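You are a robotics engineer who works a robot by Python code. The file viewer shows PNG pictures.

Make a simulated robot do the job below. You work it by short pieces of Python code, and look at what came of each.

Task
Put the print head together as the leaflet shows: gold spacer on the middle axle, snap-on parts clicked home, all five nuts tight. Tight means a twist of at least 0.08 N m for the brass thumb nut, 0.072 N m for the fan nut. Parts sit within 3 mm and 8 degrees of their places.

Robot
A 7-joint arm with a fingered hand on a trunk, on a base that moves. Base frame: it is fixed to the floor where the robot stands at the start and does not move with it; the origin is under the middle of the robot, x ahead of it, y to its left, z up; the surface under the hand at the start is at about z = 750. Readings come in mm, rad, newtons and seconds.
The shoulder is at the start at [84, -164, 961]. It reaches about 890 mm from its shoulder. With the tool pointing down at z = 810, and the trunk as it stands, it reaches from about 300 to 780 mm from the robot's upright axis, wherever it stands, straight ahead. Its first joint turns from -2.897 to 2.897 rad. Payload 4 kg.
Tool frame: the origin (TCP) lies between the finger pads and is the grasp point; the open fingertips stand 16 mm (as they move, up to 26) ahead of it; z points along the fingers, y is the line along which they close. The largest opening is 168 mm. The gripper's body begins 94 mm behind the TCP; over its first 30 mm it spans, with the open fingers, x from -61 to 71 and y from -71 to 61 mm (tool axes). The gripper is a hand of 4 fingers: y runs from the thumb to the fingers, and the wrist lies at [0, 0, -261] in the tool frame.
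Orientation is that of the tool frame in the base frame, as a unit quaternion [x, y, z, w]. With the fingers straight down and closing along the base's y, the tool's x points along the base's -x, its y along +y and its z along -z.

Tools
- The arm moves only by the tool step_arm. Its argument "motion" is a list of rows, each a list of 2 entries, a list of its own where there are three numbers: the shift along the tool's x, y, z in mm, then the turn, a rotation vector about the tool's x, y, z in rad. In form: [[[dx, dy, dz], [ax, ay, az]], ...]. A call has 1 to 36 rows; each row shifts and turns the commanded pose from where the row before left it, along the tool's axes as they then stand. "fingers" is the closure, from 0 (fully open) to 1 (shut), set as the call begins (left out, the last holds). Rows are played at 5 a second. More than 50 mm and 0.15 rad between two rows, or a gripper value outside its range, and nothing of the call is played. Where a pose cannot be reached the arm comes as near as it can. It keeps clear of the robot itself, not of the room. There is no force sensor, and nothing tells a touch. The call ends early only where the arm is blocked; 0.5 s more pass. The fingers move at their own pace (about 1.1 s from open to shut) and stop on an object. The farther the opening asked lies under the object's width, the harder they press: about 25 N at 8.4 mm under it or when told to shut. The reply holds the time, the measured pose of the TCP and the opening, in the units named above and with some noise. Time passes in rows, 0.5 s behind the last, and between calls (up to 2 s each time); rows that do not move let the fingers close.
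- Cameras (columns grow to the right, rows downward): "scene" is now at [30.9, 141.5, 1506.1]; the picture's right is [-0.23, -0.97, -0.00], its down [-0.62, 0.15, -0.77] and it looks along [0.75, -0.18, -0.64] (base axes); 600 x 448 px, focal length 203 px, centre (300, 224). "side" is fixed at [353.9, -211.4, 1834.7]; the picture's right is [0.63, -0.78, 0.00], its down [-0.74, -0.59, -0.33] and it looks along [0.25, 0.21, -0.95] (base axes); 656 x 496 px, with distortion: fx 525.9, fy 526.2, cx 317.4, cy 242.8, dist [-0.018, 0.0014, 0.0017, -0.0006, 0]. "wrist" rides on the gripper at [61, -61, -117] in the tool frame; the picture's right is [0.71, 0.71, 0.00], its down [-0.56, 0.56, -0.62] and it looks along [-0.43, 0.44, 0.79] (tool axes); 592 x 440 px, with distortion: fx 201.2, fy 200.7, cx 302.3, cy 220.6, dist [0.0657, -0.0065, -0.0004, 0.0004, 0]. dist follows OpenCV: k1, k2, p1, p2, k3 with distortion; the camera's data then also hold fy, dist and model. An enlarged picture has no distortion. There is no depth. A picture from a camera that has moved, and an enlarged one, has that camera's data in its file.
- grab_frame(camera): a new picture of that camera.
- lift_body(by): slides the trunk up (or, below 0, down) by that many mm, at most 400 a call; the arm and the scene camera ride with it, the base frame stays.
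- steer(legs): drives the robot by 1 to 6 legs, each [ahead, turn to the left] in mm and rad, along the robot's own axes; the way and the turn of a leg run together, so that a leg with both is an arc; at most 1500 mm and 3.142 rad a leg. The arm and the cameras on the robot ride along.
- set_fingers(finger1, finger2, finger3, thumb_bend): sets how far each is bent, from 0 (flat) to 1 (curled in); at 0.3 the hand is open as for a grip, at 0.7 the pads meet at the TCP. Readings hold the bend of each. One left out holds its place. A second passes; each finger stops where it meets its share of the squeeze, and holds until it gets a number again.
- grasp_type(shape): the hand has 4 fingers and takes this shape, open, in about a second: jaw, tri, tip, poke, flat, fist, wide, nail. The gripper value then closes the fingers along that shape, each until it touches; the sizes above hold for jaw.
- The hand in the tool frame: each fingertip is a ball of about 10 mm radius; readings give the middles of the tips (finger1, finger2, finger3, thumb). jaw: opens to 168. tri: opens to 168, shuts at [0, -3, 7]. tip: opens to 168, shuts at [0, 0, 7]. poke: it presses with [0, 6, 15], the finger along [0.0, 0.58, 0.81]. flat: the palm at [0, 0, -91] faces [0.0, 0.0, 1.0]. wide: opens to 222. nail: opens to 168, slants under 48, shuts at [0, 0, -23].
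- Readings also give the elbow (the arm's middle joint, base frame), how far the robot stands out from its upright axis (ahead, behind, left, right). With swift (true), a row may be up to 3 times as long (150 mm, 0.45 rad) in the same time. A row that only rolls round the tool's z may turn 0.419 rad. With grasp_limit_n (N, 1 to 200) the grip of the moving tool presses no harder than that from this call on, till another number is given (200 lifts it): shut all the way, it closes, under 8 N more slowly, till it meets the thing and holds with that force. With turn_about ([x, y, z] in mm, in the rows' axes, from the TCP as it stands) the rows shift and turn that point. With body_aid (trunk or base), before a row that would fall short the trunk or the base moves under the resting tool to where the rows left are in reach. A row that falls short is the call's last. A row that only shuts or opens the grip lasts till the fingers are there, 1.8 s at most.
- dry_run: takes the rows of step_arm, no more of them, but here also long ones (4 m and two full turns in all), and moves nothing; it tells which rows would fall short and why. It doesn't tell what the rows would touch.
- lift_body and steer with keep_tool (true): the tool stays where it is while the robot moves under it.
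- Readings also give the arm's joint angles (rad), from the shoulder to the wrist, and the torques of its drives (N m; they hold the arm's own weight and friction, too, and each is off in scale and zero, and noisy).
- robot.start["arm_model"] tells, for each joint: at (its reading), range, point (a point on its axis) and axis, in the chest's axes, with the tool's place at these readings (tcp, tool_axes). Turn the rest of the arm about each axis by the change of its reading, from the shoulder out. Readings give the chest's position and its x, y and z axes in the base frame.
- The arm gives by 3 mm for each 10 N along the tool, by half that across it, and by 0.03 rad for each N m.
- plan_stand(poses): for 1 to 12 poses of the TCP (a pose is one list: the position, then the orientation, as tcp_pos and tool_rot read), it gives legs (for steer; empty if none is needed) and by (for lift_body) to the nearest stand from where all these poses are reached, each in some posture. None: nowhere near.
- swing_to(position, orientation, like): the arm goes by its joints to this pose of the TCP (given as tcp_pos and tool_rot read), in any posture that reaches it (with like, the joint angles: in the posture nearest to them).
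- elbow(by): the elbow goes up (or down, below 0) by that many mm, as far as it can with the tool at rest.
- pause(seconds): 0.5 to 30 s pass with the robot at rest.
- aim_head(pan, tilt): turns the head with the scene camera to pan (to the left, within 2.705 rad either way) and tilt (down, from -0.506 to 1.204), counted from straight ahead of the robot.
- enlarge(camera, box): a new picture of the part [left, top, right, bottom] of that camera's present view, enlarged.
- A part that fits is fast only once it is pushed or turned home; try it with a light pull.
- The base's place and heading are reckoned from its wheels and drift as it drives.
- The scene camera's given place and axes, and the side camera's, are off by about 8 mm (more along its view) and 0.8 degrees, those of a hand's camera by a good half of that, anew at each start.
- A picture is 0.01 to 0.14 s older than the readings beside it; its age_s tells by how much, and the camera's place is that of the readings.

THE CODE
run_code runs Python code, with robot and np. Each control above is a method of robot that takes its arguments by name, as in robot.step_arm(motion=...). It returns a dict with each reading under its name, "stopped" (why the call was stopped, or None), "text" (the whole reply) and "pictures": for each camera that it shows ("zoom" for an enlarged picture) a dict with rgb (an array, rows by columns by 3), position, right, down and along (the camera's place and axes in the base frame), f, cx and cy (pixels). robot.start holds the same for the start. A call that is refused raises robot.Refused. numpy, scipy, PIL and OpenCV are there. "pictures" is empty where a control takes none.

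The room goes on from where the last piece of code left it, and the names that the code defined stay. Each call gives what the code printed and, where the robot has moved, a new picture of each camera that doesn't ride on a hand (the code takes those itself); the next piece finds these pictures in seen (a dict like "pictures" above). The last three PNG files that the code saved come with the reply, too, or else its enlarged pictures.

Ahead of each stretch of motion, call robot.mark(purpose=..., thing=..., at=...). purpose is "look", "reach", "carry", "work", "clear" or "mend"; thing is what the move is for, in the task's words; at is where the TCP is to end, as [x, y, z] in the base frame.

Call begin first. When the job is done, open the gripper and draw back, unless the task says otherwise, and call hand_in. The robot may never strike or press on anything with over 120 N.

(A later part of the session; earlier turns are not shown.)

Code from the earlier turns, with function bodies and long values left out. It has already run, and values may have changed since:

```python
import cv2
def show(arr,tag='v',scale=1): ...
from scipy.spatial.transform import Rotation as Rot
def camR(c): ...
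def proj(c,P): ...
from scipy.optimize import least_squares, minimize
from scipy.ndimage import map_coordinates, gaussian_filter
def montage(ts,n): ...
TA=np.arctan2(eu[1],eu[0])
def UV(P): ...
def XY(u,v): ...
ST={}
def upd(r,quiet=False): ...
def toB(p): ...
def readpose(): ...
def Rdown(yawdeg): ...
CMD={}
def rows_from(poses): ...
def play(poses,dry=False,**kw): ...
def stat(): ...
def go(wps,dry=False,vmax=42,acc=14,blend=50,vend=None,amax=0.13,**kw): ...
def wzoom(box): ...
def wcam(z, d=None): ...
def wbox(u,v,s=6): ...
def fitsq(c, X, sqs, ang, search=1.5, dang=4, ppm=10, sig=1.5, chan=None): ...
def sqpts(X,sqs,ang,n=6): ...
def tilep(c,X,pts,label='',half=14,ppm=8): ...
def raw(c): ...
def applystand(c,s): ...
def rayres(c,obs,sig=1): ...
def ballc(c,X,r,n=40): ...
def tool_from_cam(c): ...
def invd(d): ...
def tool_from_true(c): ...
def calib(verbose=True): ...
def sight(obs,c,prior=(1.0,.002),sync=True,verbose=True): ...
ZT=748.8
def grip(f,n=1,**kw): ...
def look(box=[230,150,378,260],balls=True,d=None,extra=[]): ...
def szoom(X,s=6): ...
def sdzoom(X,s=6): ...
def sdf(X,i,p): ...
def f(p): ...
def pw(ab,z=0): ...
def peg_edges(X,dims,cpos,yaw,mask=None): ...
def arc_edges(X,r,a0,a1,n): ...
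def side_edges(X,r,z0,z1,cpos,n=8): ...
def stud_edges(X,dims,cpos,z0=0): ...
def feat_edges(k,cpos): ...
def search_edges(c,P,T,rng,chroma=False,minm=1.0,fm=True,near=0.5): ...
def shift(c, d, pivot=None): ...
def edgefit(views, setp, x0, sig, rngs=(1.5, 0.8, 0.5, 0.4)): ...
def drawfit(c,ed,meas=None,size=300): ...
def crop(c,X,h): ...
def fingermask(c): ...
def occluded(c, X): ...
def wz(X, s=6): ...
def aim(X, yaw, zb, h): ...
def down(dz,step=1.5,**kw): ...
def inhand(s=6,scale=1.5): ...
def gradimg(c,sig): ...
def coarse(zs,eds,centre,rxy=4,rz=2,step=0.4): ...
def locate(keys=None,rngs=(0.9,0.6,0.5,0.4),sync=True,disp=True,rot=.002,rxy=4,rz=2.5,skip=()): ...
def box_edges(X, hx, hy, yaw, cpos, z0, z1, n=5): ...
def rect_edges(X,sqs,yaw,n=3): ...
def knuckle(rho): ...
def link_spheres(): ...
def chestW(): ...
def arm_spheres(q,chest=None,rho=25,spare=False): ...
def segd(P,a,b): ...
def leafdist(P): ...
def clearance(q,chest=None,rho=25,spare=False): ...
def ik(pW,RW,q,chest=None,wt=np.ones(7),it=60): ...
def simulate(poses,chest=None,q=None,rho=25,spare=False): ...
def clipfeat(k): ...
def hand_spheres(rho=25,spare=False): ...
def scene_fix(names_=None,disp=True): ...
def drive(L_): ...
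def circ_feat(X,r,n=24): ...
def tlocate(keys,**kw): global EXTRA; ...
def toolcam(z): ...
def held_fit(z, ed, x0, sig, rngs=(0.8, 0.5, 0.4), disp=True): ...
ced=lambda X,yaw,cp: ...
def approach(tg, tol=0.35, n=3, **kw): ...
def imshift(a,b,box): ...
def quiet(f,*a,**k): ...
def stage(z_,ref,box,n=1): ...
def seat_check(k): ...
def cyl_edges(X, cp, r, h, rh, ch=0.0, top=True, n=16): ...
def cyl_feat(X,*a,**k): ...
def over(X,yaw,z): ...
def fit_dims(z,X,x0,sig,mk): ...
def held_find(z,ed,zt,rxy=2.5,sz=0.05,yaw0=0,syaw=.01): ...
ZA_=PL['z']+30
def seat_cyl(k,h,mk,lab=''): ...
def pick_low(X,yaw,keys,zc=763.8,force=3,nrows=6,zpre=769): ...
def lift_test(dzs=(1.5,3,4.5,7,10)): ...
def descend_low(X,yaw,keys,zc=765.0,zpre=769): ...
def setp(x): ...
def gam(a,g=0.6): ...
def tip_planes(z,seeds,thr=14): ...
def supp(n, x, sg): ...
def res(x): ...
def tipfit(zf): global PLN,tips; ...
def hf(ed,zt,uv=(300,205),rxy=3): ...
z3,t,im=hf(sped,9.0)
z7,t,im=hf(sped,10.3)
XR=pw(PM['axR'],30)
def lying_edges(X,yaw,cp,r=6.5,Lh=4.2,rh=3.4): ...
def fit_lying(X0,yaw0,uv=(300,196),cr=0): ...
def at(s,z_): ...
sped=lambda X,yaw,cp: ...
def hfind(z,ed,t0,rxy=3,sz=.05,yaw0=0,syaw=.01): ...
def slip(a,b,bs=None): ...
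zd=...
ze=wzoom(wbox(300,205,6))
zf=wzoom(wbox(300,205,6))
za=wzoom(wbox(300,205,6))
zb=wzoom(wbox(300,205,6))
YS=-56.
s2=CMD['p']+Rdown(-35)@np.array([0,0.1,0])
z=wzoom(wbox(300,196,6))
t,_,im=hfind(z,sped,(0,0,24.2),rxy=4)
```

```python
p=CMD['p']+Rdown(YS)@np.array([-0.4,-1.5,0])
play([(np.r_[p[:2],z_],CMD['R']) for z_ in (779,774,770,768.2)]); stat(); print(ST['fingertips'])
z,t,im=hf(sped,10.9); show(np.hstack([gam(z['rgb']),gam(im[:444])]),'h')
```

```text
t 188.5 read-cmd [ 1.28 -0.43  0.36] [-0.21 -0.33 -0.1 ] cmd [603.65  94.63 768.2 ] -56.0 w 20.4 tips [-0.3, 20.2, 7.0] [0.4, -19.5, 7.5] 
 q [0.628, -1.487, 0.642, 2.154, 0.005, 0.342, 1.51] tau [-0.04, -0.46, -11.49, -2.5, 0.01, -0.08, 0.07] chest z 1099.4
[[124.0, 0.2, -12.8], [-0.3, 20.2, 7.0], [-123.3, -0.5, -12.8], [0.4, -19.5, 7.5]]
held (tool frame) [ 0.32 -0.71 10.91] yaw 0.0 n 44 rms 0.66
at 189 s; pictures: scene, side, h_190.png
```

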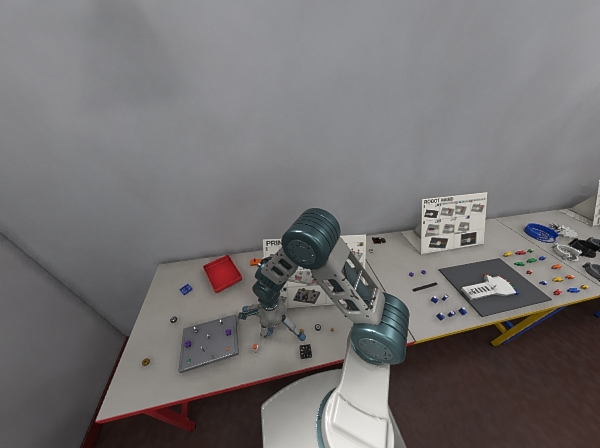

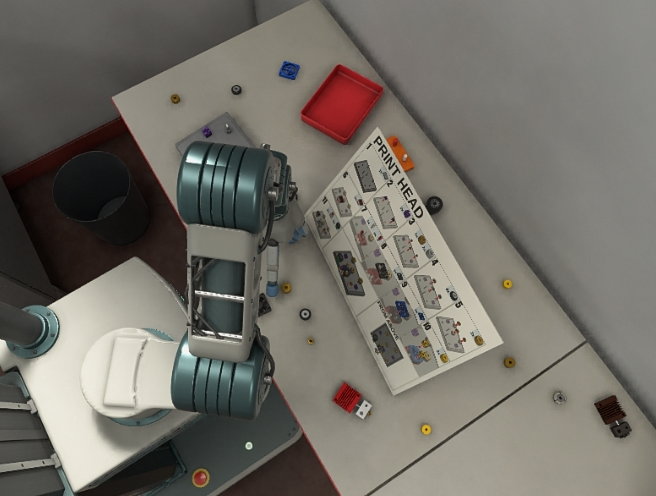

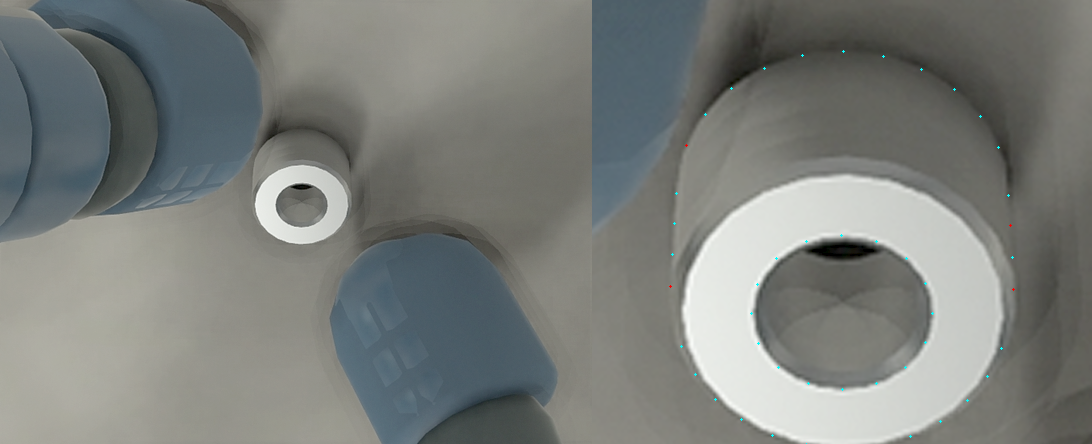

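```python
play([(np.r_[CMD['p'][:2],z_],CMD['R']) for z_ in (767.1,766.2)]); stat()
z8,t,im=hf(sped,9.9)
play([(CMD['p'],CMD['R'])]*6,fingers=1.0,grasp_limit_n=3); stat(); print(ST['fingertips'],readpose()[0])
z9,t,im=hf(sped,9.9)
robot.mark(purpose='carry',thing='second grey spacer',at=list(toB(aim(XR,YS,ZA_-8,9)[0])))
play([(np.r_[CMD['p'][:2],z_],CMD['R']) for z_ in (767.2,768.2,769.3,770.6,772)]); stat()
z10,t,im=hf(sped,10.3); slip(z9,z10); show(np.hstack([gam(z8['rgb']),gam(z9['rgb']),gam(z10['rgb'])]),'h')
```

```text
t 189.3 read-cmd [ 0.08 -1.03  0.36] [-0.13 -0.19 -0.1 ] cmd [603.65  94.63 766.2 ] -56.0 w 20.4 tips [-0.3, 20.2, 7.0] [0.4, -19.5, 7.5] 
 q [0.63, -1.487, 0.649, 2.155, 0.003, 0.335, 1.51] tau [0.22, -0.11, -11.06, -2.26, -0.02, -0.04, -0.01] chest z 1099.4
held (tool frame) [ 0.84 -0.46  9.9 ] yaw 0.0 n 45 rms 0.47
t 190.8 read-cmd [-0.02 -1.13  0.16] [-0.21 -0.33 -0.1 ] cmd [603.65  94.63 766.2 ] -56.0 w 10.7 tips [-0.3, 13.5, 6.2] [0.4, -14.0, 6.1] 
 q [0.63, -1.487, 0.649, 2.155, 0.005, 0.335, 1.51] tau [-0.29, -0.13, -11.26, -2.69, -0.02, -0.02, 0.03] chest z 1099.4
[[112.5, 0.1, -3.2], [-0.3, 13.5, 6.2], [-112.2, -0.5, -2.5], [0.4, -14.0, 6.1]] [603.64  93.5  766.36]
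held (tool frame) [ 1.55 -0.86  9.9 ] yaw 0.0 n 26 rms 0.51
t 192.3 read-cmd [ 0.28 -0.13 -1.04] [-0.21 -0.33 -0.1 ] cmd [603.65  94.63 772.  ] -56.0 w 7.6 tips [0.1, 10.5, 5.3] [-0.2, -11.9, 6.9] 
 q [0.627, -1.487, 0.634, 2.157, 0.005, 0.349, 1.513] tau [-0.32, -0.01, -11.09, -2.68, -0.03, 0.0, 0.02] chest z 1099.4
held (tool frame) [ 2.66 -3.4  10.3 ] yaw 0.0 n 9 rms 1.24
part (array([3.7 , 4.49], dtype=float32), 0.44110870361328125) thumb [12.16 12.84] f2 [-6.21 -8.64] tips [[113.7, -0.1, -4.7], [0.1, 10.5, 5.3], [-113.6, 0.2, -4.3], [-0.2, -11.9, 6.9]] w 7.6
at 192 s; pictures: scene, side, h_191.png
```

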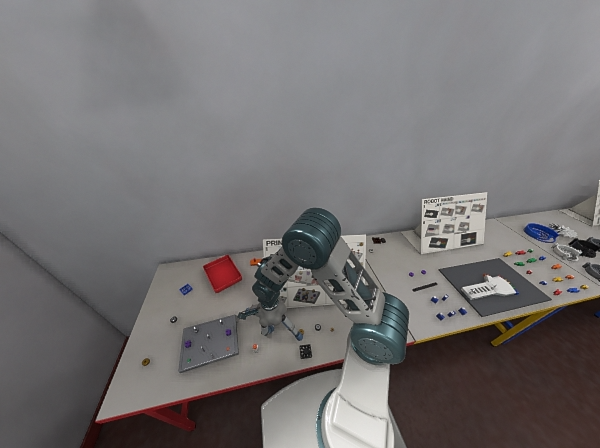

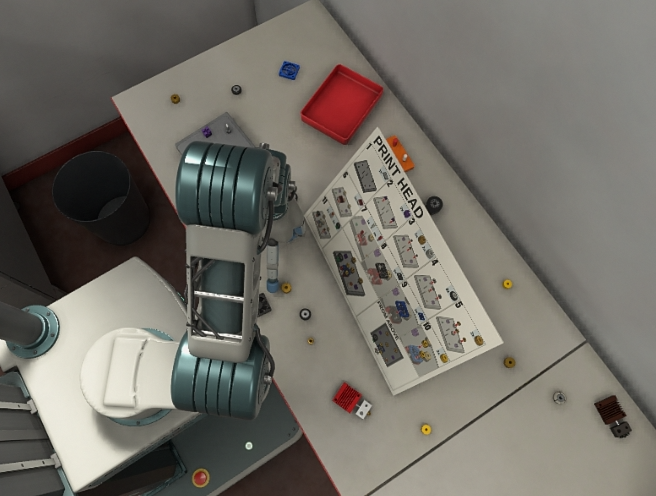

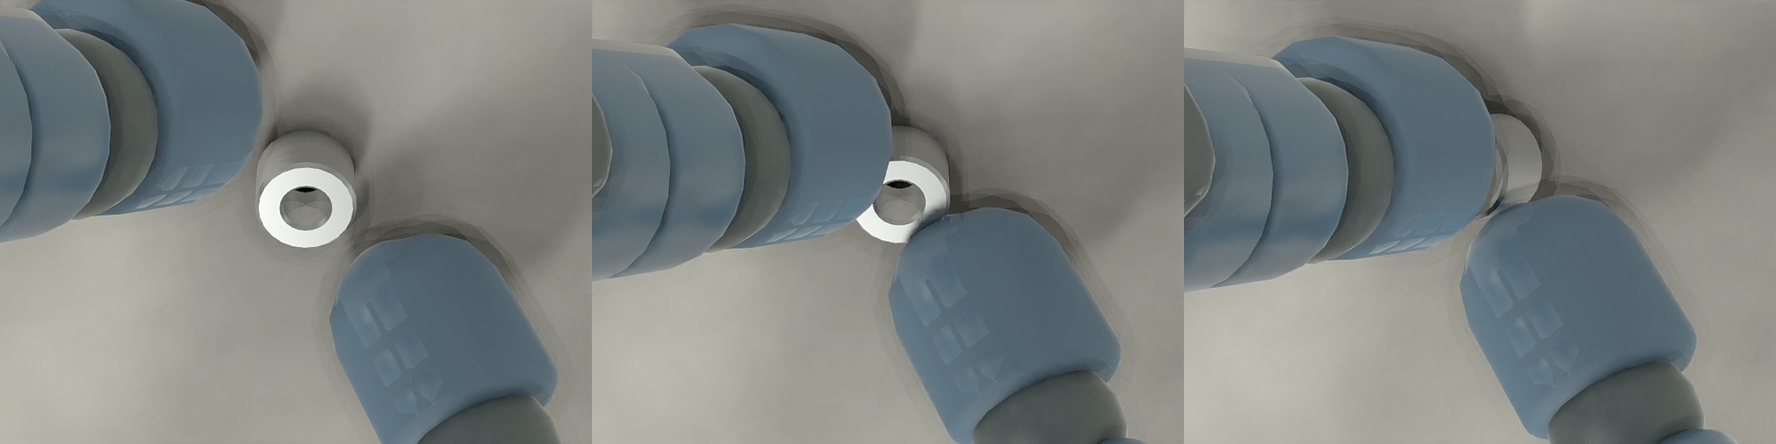

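```python
z=wzoom(wbox(304,197,6)); a=szoom(np.r_[CMD['p'][:2],757],6)
show(np.hstack([cv2.resize(gam(z['rgb'][80:290,200:410]),(900,900),interpolation=cv2.INTER_CUBIC),cv2.resize(gam(a['rgb'][124:324,200:400]),(900,900),interpolation=cv2.INTER_CUBIC)]),'h')
```

```text
at 192 s; pictures: h_192.png
```

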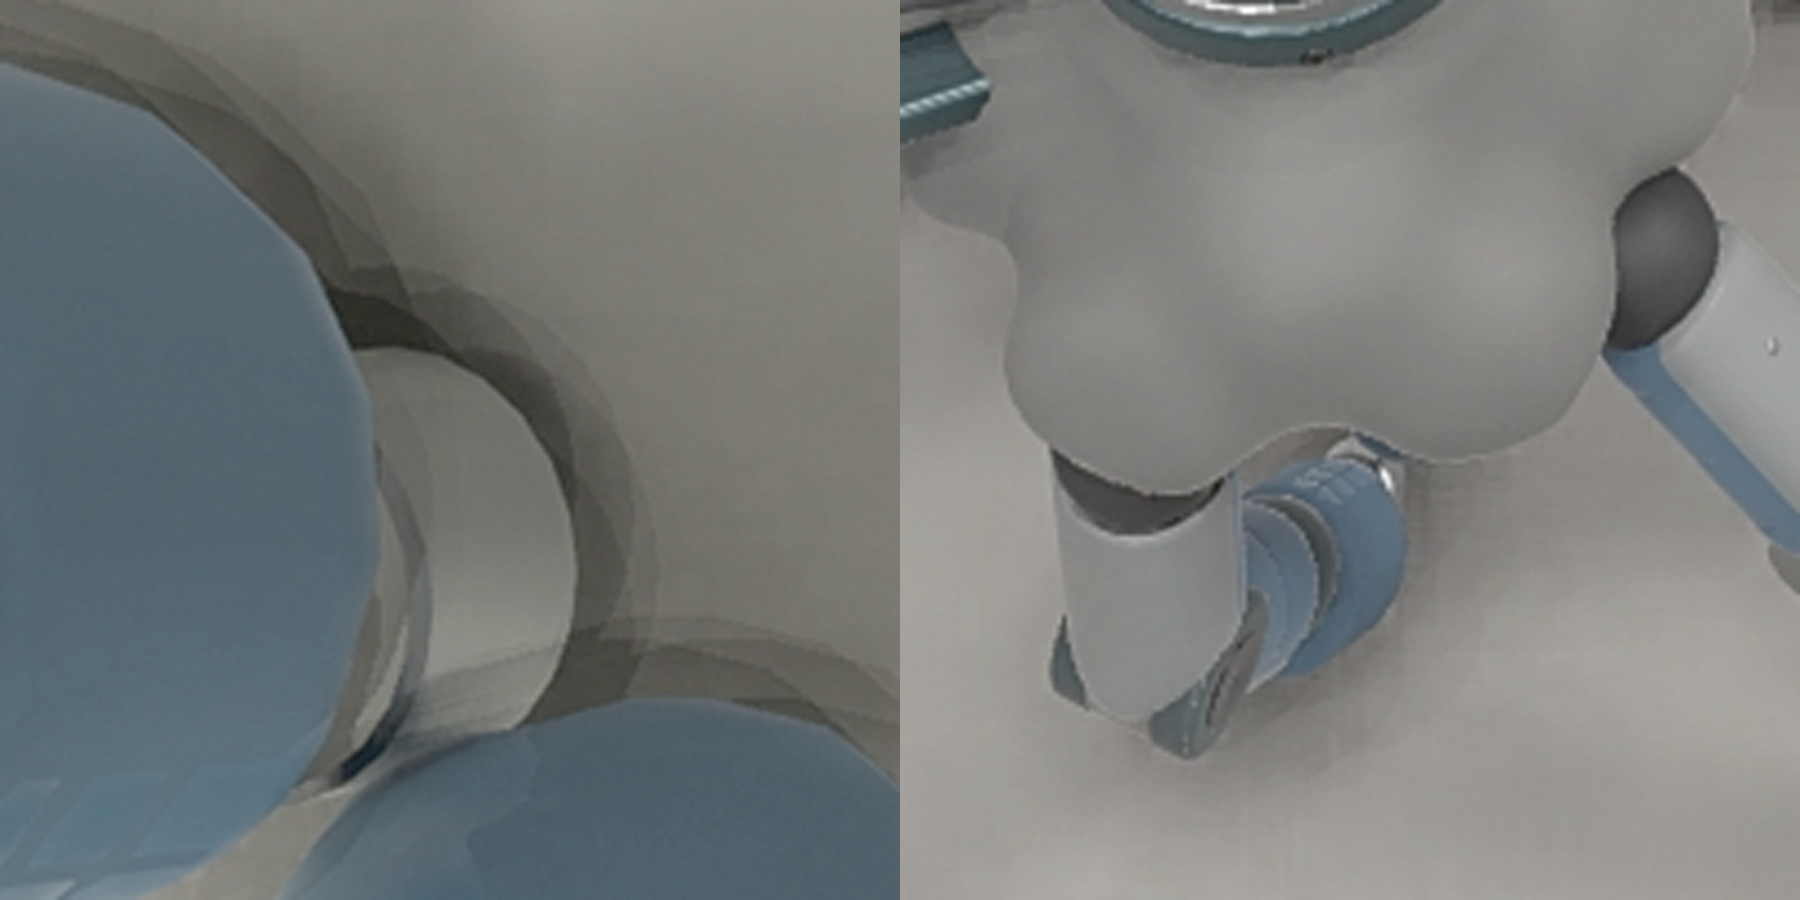

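```python
robot.mark(purpose='mend',thing='second grey spacer',at=list(toB(np.r_[CMD['p'][:2],767])))
play([(np.r_[CMD['p'][:2],z_],CMD['R']) for z_ in (771.5,770.5,769.3,768.2)],fingers=0.86,grasp_limit_n=25); stat(); print(ST['fingertips'])
z,t,im=hf(sped,10.9,rxy=6); show(np.hstack([gam(z['rgb']),gam(im[:444])]),'h')
```

```text
t 194.3 read-cmd [-0.82 -1.73 -1.04] [-0.21 -0.33 -0.1 ] cmd [603.65  94.63 768.2 ] -56.0 w 26.2 tips [-0.2, 21.7, 6.3] [0.3, -21.9, 5.8] 
 q [0.625, -1.485, 0.649, 2.155, 0.005, 0.337, 1.511] tau [-0.66, 0.37, -11.43, -3.0, -0.02, -0.1, 0.0] chest z 1099.4
[[124.4, 0.2, -12.7], [-0.2, 21.7, 6.3], [-124.2, -0.1, -14.0], [0.3, -21.9, 5.8]]
held (tool frame) [ 3.94  2.19 10.9 ] yaw 0.0 n 47 rms 0.5
at 194 s; pictures: scene, side, h_193.png
```

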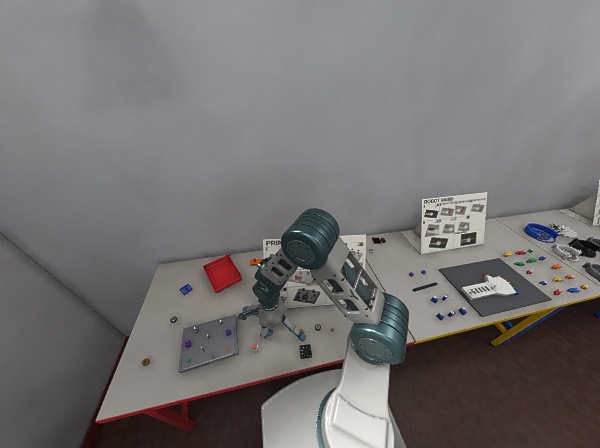

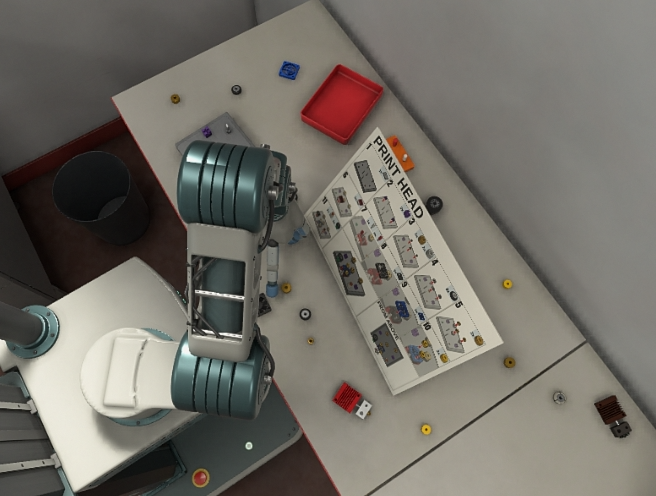

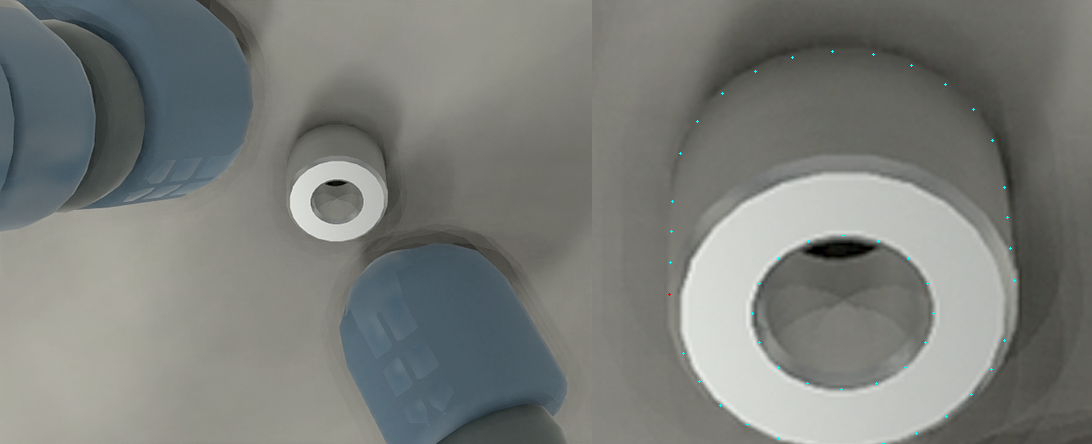

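```python
p=CMD['p']+Rdown(YS)@np.array([3.94+0.75,2.19+0.1,0])
play([(np.r_[0.4*CMD['p'][:2]+0.6*p[:2],768.2],CMD['R']),(np.r_[p[:2],768.2],CMD['R']),(np.r_[p[:2],767.6],CMD['R'])]); stat(); print(ST['fingertips'])
z,t,im=hf(sped,10.6); show(np.hstack([gam(z['rgb']),gam(im[:444])]),'h')
```

```text
t 195.4 read-cmd [ 0.01 -1.05  0.16] [-0.21 -0.33 -0.1 ] cmd [608.82  95.35 767.6 ] -56.0 w 26.2 tips [-0.2, 21.7, 6.3] [0.3, -21.9, 5.8] 
 q [0.62, -1.471, 0.654, 2.14, 0.005, 0.346, 1.504] tau [-0.05, 0.0, -11.36, -2.76, 0.01, -0.09, 0.01] chest z 1099.4
[[124.4, 0.2, -12.7], [-0.2, 21.7, 6.3], [-124.2, -0.1, -14.0], [0.3, -21.9, 5.8]]
held (tool frame) [-0.49 -0.61 10.6 ] yaw 0.0 n 46 rms 0.5
at 195 s; pictures: scene, side, h_194.png
```

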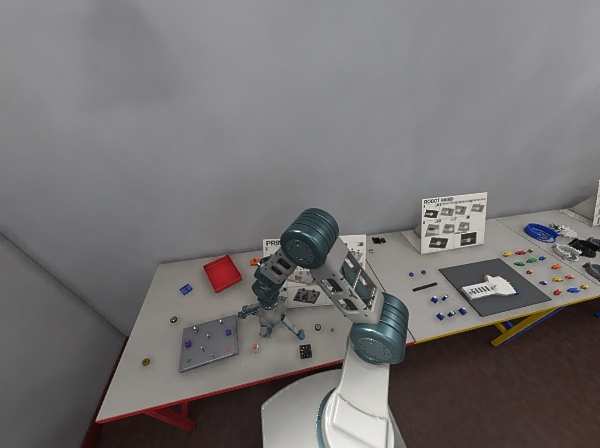

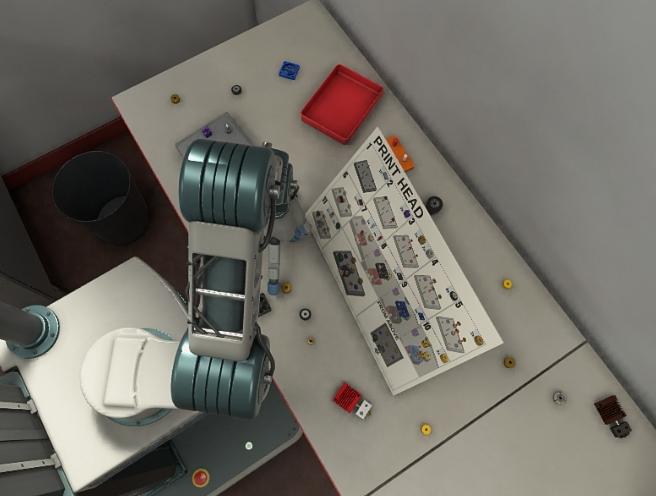

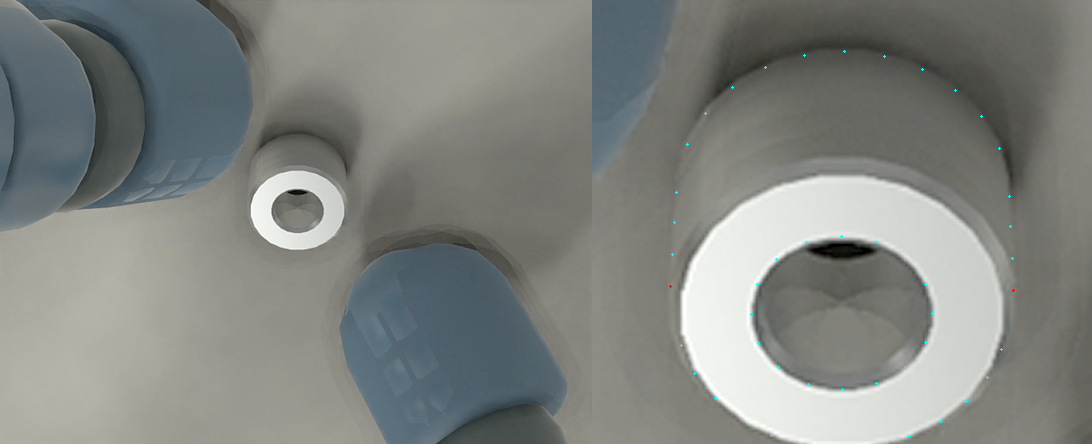

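```python
play([(np.r_[CMD['p'][:2],766.6],CMD['R'])]+[(np.r_[CMD['p'][:2],765.9],CMD['R'])]*7,fingers=1.0,grasp_limit_n=2.5); stat(); print(ST['fingertips'])
z8,t,im=hf(sped,10.0); w8=wzoom([130,190,330,340]); ims=[gam(z8['rgb'])]
for zs in ((764,761.5),(759.5,757)):
    play([(np.r_[CMD['p'][:2],z_],CMD['R']) for z_ in zs]); stat(); z9,t,im=hf(sped,10.0); slip(z8,z9,(296,178,335,235)); ims.append(gam(z9['rgb']))
show(np.hstack(ims),'h')
```

```text
t 197.6 read-cmd [ 0.21 -1.15  1.46] [-0.21 -0.33 -0.1 ] cmd [608.82  95.35 765.9 ] -56.0 w 7.9 tips [-0.2, 12.6, 6.1] [-0.2, -14.3, 7.5] 
 q [0.62, -1.471, 0.656, 2.138, 0.005, 0.346, 1.504] tau [-0.47, -0.14, -10.59, -2.51, -0.14, -0.07, 0.03] chest z 1099.4
[[113.3, -0.1, -5.3], [-0.2, 12.6, 6.1], [-112.3, -0.2, -4.1], [-0.2, -14.3, 7.5]]
held (tool frame) [-0.63 -0.65 10.  ] yaw 0.0 n 23 rms 0.25
t 198.1 read-cmd [-0.09 -0.85  5.56] [-0.17 -0.44 -0.1 ] cmd [608.82  95.35 761.5 ] -56.0 w 7.8 tips [-0.2, 12.6, 6.1] [-0.1, -12.9, 6.6] 
 q [0.618, -1.471, 0.658, 2.138, 0.005, 0.342, 1.504] tau [-1.26, -0.94, -8.0, -1.45, -0.35, -0.26, 0.06] chest z 1099.6
held (tool frame) [-0.73 -0.43 10.  ] yaw 0.0 n 21 rms 0.22
part (array([0.94, 1.63], dtype=float32), 0.9887408018112183) thumb [0.63 1.22] f2 [0.61 0.91] tips [[113.3, -0.1, -5.3], [-0.2, 12.6, 6.1], [-112.3, -0.2, -4.1], [-0.1, -12.9, 6.6]] w 7.8
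t 198.7 read-cmd [-0.19 -0.55  9.66] [-0.17 -0.44 -0.21] cmd [608.82  95.35 757.  ] -56.0 w 9.2 tips [0.3, 14.2, 5.2] [0.1, -13.3, 5.4] 
 q [0.616, -1.47, 0.661, 2.136, 0.005, 0.34, 1.504] tau [-1.38, 0.02, -4.21, -1.12, -0.26, -0.75, 0.03] chest z 1099.6
held (tool frame) [-0.93  0.09 10.  ] yaw 0.0 n 23 rms 0.25
part (array([2.52, 4.87], dtype=float32), 0.9865396022796631) thumb [2.68 4.13] f2 [2.27 3.48] tips [[113.3, -0.1, -5.3], [0.3, 14.2, 5.2], [-112.3, -0.2, -4.1], [0.1, -13.3, 5.4]] w 9.2
at 199 s; pictures: scene, side, h_195.png
```

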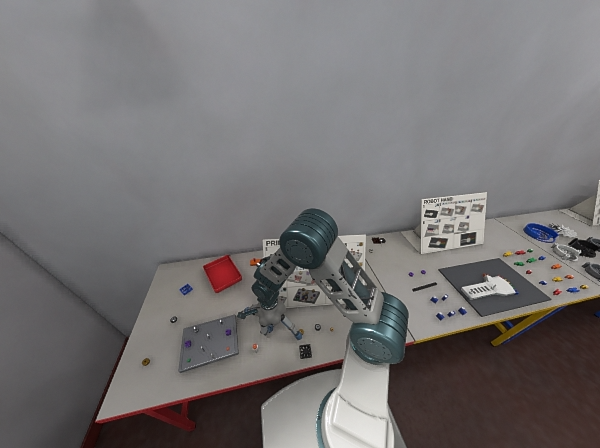

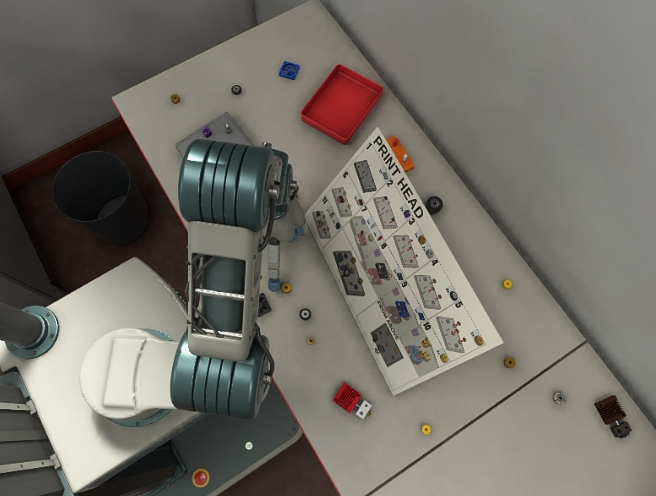

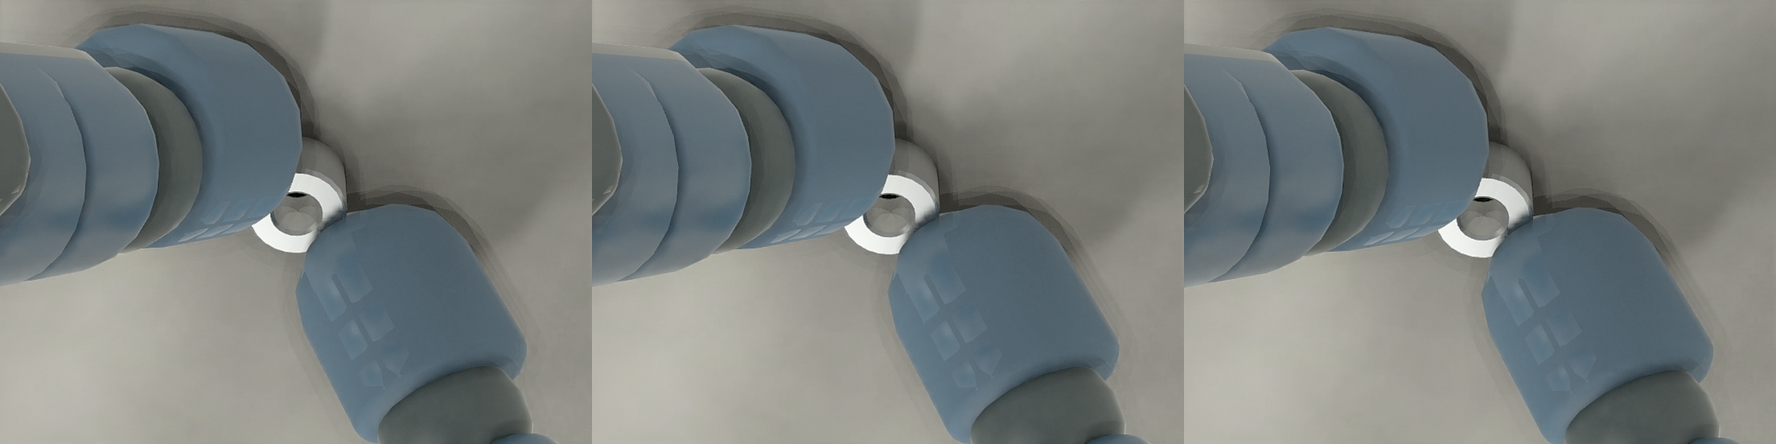

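```python
robot.mark(purpose='carry',thing='second grey spacer',at=list(toB(aim(XR,YS,ZA_-8,9)[0])))
play([(np.r_[CMD['p'][:2],z_],CMD['R']) for z_ in (760,763,765.5,767,768.2,769.3,770.5,772)]); stat()
z10,t,im=hf(sped,10.3); slip(z8,z10,(296,178,335,235)); show(np.hstack([gam(z8['rgb']),gam(z9['rgb']),gam(z10['rgb'])]),'h')
```

```text
t 200.8 read-cmd [-0.99  0.45 -0.04] [-0.13 -0.19 -0.1 ] cmd [608.82  95.35 772.  ] -56.0 w 6.8 tips [0.1, 9.9, 5.2] [0.2, -10.5, 5.2] 
 q [0.616, -1.471, 0.637, 2.149, 0.005, 0.354, 1.506] tau [-0.24, -0.17, -11.37, -2.51, 0.03, 0.08, 0.04] chest z 1099.6
held (tool frame) [ 3.76 -4.66 10.3 ] yaw 0.0 n 10 rms 0.82
part (array([-0.31, 18.34], dtype=float32), 0.19703076779842377) thumb [-5.    1.35] f2 [-12.41  16.57] tips [[113.6, -0.1, -3.8], [0.1, 9.9, 5.2], [-112.3, -0.2, -4.1], [0.2, -10.5, 5.2]] w 6.8
at 201 s; pictures: scene, side, h_196.png
```

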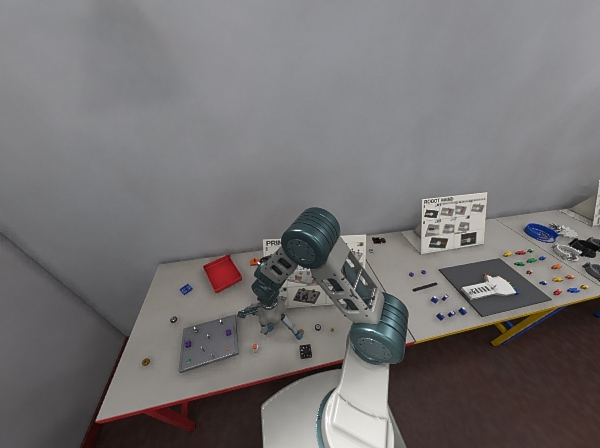

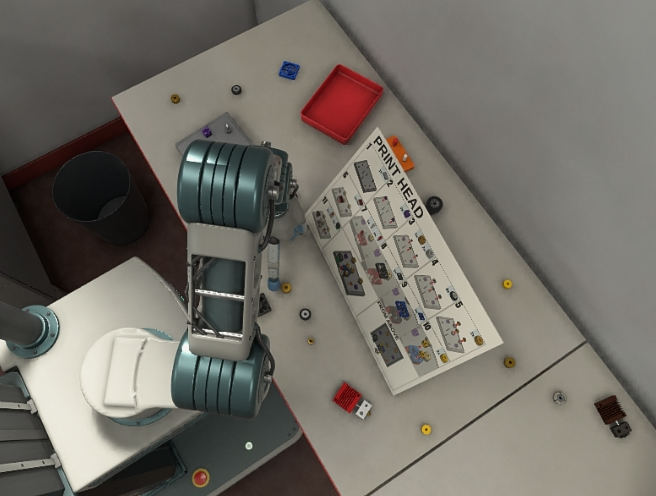

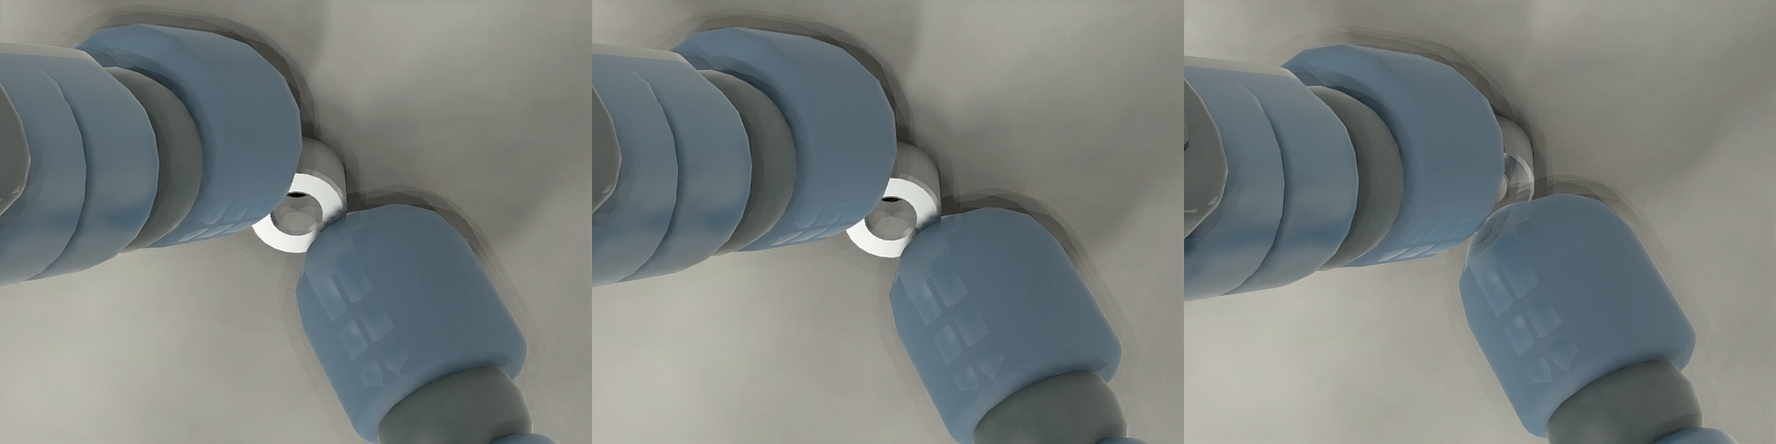

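```python
TIPX=dict(end=9.09,vol=-4.01,ax=12.05,at=12.8,rc=10.2)
def tip_frame(f,sl):
    i=np.array([(-1,0,0),(0,-1,0),(1,0,0),(0,1,0)][f],float); k=np.array([0,0,1.]); s=np.radians(sl)
    return i*np.sin(s)+k*np.cos(s), i*np.cos(s)-k*np.sin(s), np.cross(k,i), i
def tip_pt(N,f,c,sl):
    a,v,l,_=tip_frame(f,sl); T=TIPX; A,B=T['ax']-T['rc'],T['at']-T['rc']; nl,nv=N@l,N@v; h=np.hypot(A*nl,B*nv)+1e-9
    return c+(T['end']-T['rc'])*a+T['vol']*v+np.outer(A*A*nl/h,l)+np.outer(B*B*nv/h,v)+T['rc']*N
def tip_fit(z,f,c0,sl0=34,thr=14):
    tc=toolcam(z); R0=Rdown(0); C=R0.T@tc['position']; Rc=R0.T@camR(tc)
    im=cv2.GaussianBlur(z['rgb'].astype(np.float32),(0,0),0.8); ch=(im[...,2]-im[...,0])/(im.mean(-1)+10)
    def sil(c,sl):
        a=tip_frame(f,sl)[0]; d=(c-C)/np.linalg.norm(c-C); e1=np.cross(d,[0,0,1.]); e1/=np.linalg.norm(e1); e2=np.cross(d,e1); t=np.radians(np.arange(0,360,4))
        N0=np.outer(np.cos(t),e1)+np.outer(np.sin(t),e2); N=N0.copy()
        for _ in range(4):
            r=tip_pt(N,f,c,sl)-C; r/=np.linalg.norm(r,axis=1)[:,None]; N=N0-(N0*r).sum(1)[:,None]*r; N/=np.linalg.norm(N,axis=1)[:,None]
        P=tip_pt(N,f,c,sl); return P,N,N@a
    x=np.r_[c0,sl0]; x0=x.copy()
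    for rng in (12,7,4):
        P,N,na=sil(x[:3],x[3]); m=na>0.02; uv=proj(tc,P@R0.T); n2=proj(tc,(P+N*.1)@R0.T)-uv; n2/=np.linalg.norm(n2,axis=1)[:,None]
        s=np.arange(-rng,rng+.1,.25); Q=uv[:,None]+n2[:,None]*s[None,:,None]-.5; v=map_coordinates(ch,[Q[...,1],Q[...,0]],order=1,mode='nearest'); g=v[:,:-6]-v[:,6:]
        j=g.argmax(1); ok=m&(g.max(1)>0.06); M=uv+n2*s[3:-3][j][:,None]
        def f_(x): return np.r_[((proj(tc,sil(x[:3],x[3])[0]@R0.T)-M)*n2).sum(1)[ok]/1.2,(x-x0)/[.7,.7,.7,3]]
        r=least_squares(f_,x,loss='soft_l1'); x=r.x
    return x,np.sqrt(np.mean(r.fun[:-4]**2)),ok.sum(),proj(tc,sil(x[:3],x[3])[0]@R0.T)[m]
def gap_to_rim(f,x,t,r=6.5,ch=0.5):
    a,v,l,i=tip_frame(f,x[3]); best=(-99,0)
    for th in np.radians(np.arange(-10,80,1.)):
        N=(i*np.cos(th)+np.array([0,0,np.sin(th)]))[None]; P=tip_pt(N,f,x[:3],x[3])[0]
        g=min((t-i*rr+[0,0,dz]-P)@N[0] for rr,dz in ((r,ch),(r-ch,0)))
        if g>best[0]: best=(g,np.degrees(th))
    return best
def analyse(z,fs,tips,zt0,lab):
    X=[]; im=gam(z['rgb']).copy()
    for f,c in zip(fs,tips):
        x,rms,n,uv=tip_fit(z,f,np.array(c,float)+[-.15,-.43,0]); X.append(x); print(lab,'finger',f,x.round(2),round(rms,2),n)
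        for u,v in uv: cv2.circle(im,(int(u),int(v)),1,(255,0,0),-1)
    t,_,_=quiet(held_find,z,sped,zt0,rxy=2); C=Rdown(0).T@toolcam(z)['position']
    for zt in np.arange(zt0-2,zt0+2.1,1):
        tt=C+(t-C)*(zt-C[2])/(t[2]-C[2]); g=[gap_to_rim(f,x,tt) for f,x in zip(fs,X)]
        print('   spacer',tt.round(2),'gap,angle',np.round(g,2).tolist(),'floor gap',[round(zt+9-tip_pt(np.array([[0,0,1.]]),f,x[:3],x[3])[0,2],2) for f,x in zip(fs,X)])
    return im
ims=[analyse(z8,(1,3),[(-.2,13.4,6.3),(-.1,-13.4,6.6)],10,'last'),analyse(z7,(1,3),[(-.7,12.8,6.3),(-.4,-12,5.7)],11,'4N'),analyse(z3,(1,3),[(.9,15,6.1),(-.5,-14.4,6)],10,'1N'),
     analyse(zd,(0,2),[(13.5,0,4.9),(-12.9,-.3,4.4)],10,'curl6'),analyse(zb,(0,2),[(10.9,.3,4.2),(-10.7,.1,3.9)],9,'d')]
show(montage([i[:,74:518] for i in ims],3),'a',1.4)
```

```text
last finger 1 [ 0.3  11.76  6.97 34.43] 0.95 42
last finger 3 [ -0.58 -12.84   9.01  36.3 ] 0.98 40
   spacer [ 0.29 -1.53  8.  ] gap,angle [[-1.46, 11.0], [-3.59, -4.0]] floor gap [np.float64(-3.0), np.float64(-5.23)]
   spacer [-0.17 -1.09  9.  ] gap,angle [[-1.64, 18.0], [-3.14, 4.0]] floor gap [np.float64(-2.0), np.float64(-4.23)]
   spacer [-0.63 -0.65 10.  ] gap,angle [[-1.68, 25.0], [-2.56, 12.0]] floor gap [np.float64(-1.0), np.float64(-3.23)]
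   spacer [-1.09 -0.21 11.  ] gap,angle [[-1.58, 33.0], [-1.87, 18.0]] floor gap [np.float64(0.0), np.float64(-2.23)]
   spacer [-1.54  0.24 12.  ] gap,angle [[-1.35, 40.0], [-1.11, 23.0]] floor gap [np.float64(1.0), np.float64(-1.23)]
4N finger 1 [ 0.26 11.05  6.65 35.33] 0.85 40
4N finger 3 [ -0.51 -11.61   7.75  47.51] 0.78 40
   spacer [ 0.81 -1.51  9.  ] gap,angle [[-1.82, 21.0], [-4.64, 15.0]] floor gap [np.float64(-1.77), np.float64(-4.08)]
   spacer [ 0.36 -1.07 10.  ] gap,angle [[-1.81, 28.0], [-3.89, 23.0]] floor gap [np.float64(-0.77), np.float64(-3.08)]
   spacer [-0.09 -0.63 11.  ] gap,angle [[-1.66, 35.0], [-3.06, 29.0]] floor gap [np.float64(0.23), np.float64(-2.08)]
   spacer [-0.54 -0.19 12.  ] gap,angle [[-1.37, 42.0], [-2.16, 34.0]] floor gap [np.float64(1.23), np.float64(-1.08)]
   spacer [-0.99  0.25 13.  ] gap,angle [[-0.99, 45.0], [-1.23, 37.0]] floor gap [np.float64(2.23), np.float64(-0.08)]
1N finger 1 [ 0.46 13.14  6.2  36.97] 0.75 44
1N finger 3 [ -0.34 -14.32   5.86  71.91] 0.8 40
   spacer [ 1.35 -0.95  8.  ] gap,angle [[-0.53, 14.0], [-1.68, 11.0]] floor gap [np.float64(-2.49), np.float64(-5.0)]
   spacer [ 0.9 -0.5  9. ] gap,angle [[-0.66, 21.0], [-1.0, 17.0]] floor gap [np.float64(-1.49), np.float64(-4.0)]
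   spacer [ 0.45 -0.06 10.  ] gap,angle [[-0.67, 27.0], [-0.27, 18.0]] floor gap [np.float64(-0.49), np.float64(-3.0)]
   spacer [-0.    0.39 11.  ] gap,angle [[-0.55, 34.0], [0.47, 18.0]] floor gap [np.float64(0.51), np.float64(-2.0)]
   spacer [-0.45  0.84 12.  ] gap,angle [[-0.31, 40.0], [1.2, 18.0]] floor gap [np.float64(1.51), np.float64(-1.0)]
curl6 finger 0 [11.57 -0.14  7.36 34.8 ] 0.88 39
curl6 finger 2 [-12.07  -0.8    4.85  36.64] 0.83 40
   spacer [ 0.76 -1.1   8.  ] gap,angle [[-3.97, 12.0], [-1.27, 24.0]] floor gap [np.float64(-3.42), np.float64(-1.11)]
   spacer [ 0.3  -0.65  9.  ] gap,angle [[-3.26, 19.0], [-1.21, 31.0]] floor gap [np.float64(-2.42), np.float64(-0.11)]
   spacer [-0.15 -0.21 10.  ] gap,angle [[-2.47, 25.0], [-1.01, 38.0]] floor gap [np.float64(-1.42), np.float64(0.89)]
   spacer [-0.61  0.24 11.  ] gap,angle [[-1.61, 30.0], [-0.69, 45.0]] floor gap [np.float64(-0.42), np.float64(1.89)]
   spacer [-1.06  0.68 12.  ] gap,angle [[-0.69, 34.0], [-0.3, 47.0]] floor gap [np.float64(0.58), np.float64(2.89)]
d finger 0 [ 9.79 -0.15  6.96 34.72] 0.88 38
d finger 2 [-10.57  -0.71   4.3   34.84] 0.91 42
   spacer [ 0.68 -1.41  7.  ] gap,angle [[-5.76, 8.0], [-2.86, 27.0]] floor gap [np.float64(-4.01), np.float64(-1.36)]
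   spacer [ 0.23 -0.96  8.  ] gap,angle [[-5.07, 19.0], [-2.74, 35.0]] floor gap [np.float64(-3.01), np.float64(-0.36)]
   spacer [-0.23 -0.51  9.  ] gap,angle [[-4.26, 27.0], [-2.46, 43.0]] floor gap [np.float64(-2.01), np.float64(0.64)]
   spacer [-0.69 -0.07 10.  ] gap,angle [[-3.37, 32.0], [-2.08, 46.0]] floor gap [np.float64(-1.01), np.float64(1.64)]
   spacer [-1.15  0.38 11.  ] gap,angle [[-2.42, 37.0], [-1.63, 53.0]] floor gap [np.float64(-0.01), np.float64(2.64)]
at 201 s; pictures: a_197.png
```

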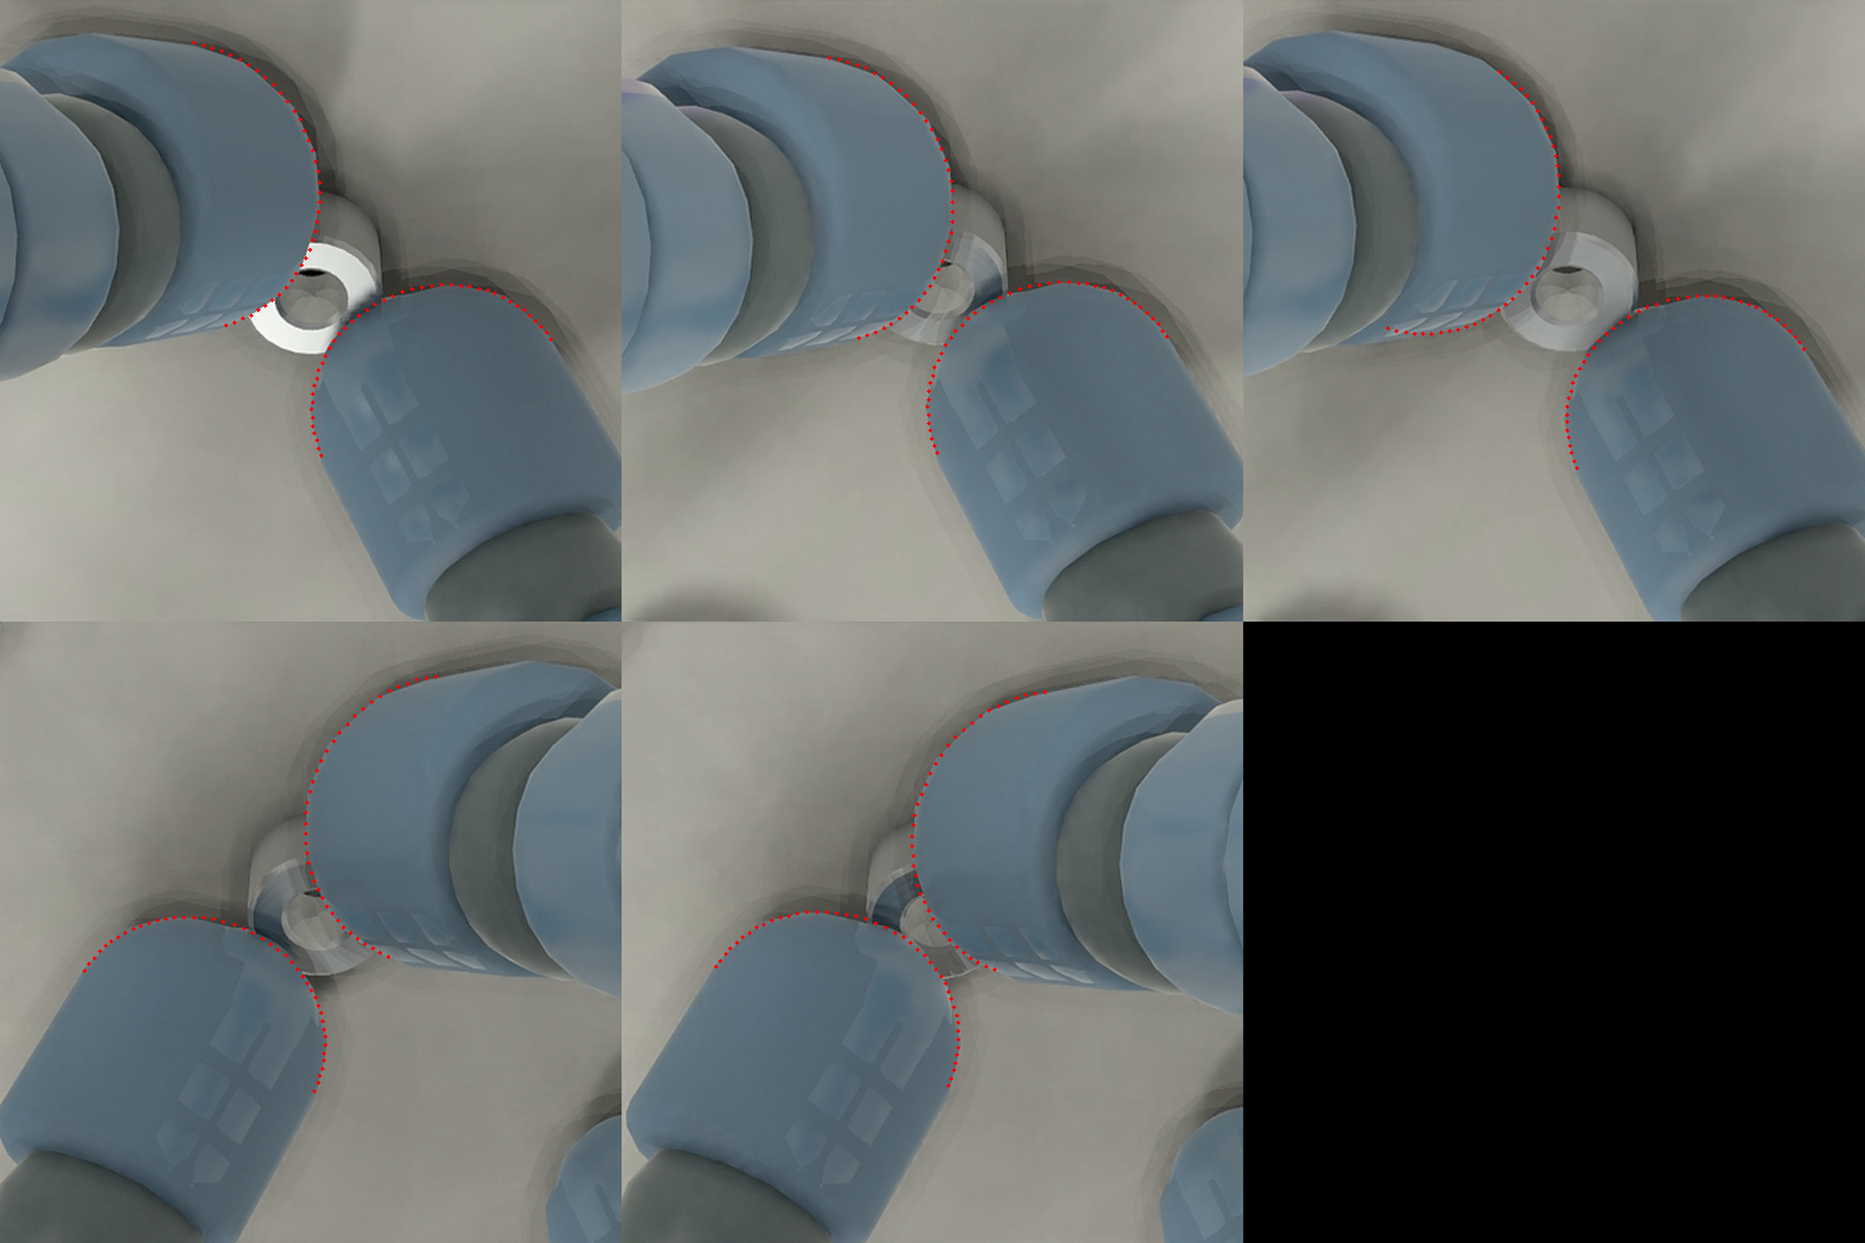

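```python
def Rt(yaw,tilt): return Rdown(yaw)@Rot.from_rotvec([np.radians(tilt),0,0]).as_matrix()
Rr=Rt(TA if abs(TA)>1 else np.degrees(TA),-16); print(TA,Rr, 'thumb',Rr@np.array([0,-16,7.]),'f2',Rr@np.array([0,16,7.]))
print(UV(CMD['p']))
b=szoom(np.r_[XY(378,274)[:2],749],6); im=b['rgb'].copy()
P=np.array([np.r_[XY(375,v)[:2],ZT] for v in range(200,360,10)])
for u,v in proj(b,P): cv2.circle(im,(int(u),int(v)),1,(0,255,0),-1)
show(gam(im),'e',2)
```

```text
-0.3383736006265136 [[ 0.33  0.91  0.26]
 [ 0.94 -0.32 -0.09]
 [ 0.    0.28 -0.96]] thumb [-12.69   4.47 -11.14] f2 [16.33 -5.75 -2.32]
[542.65 292.05]
at 201 s; pictures: e_198.png
```

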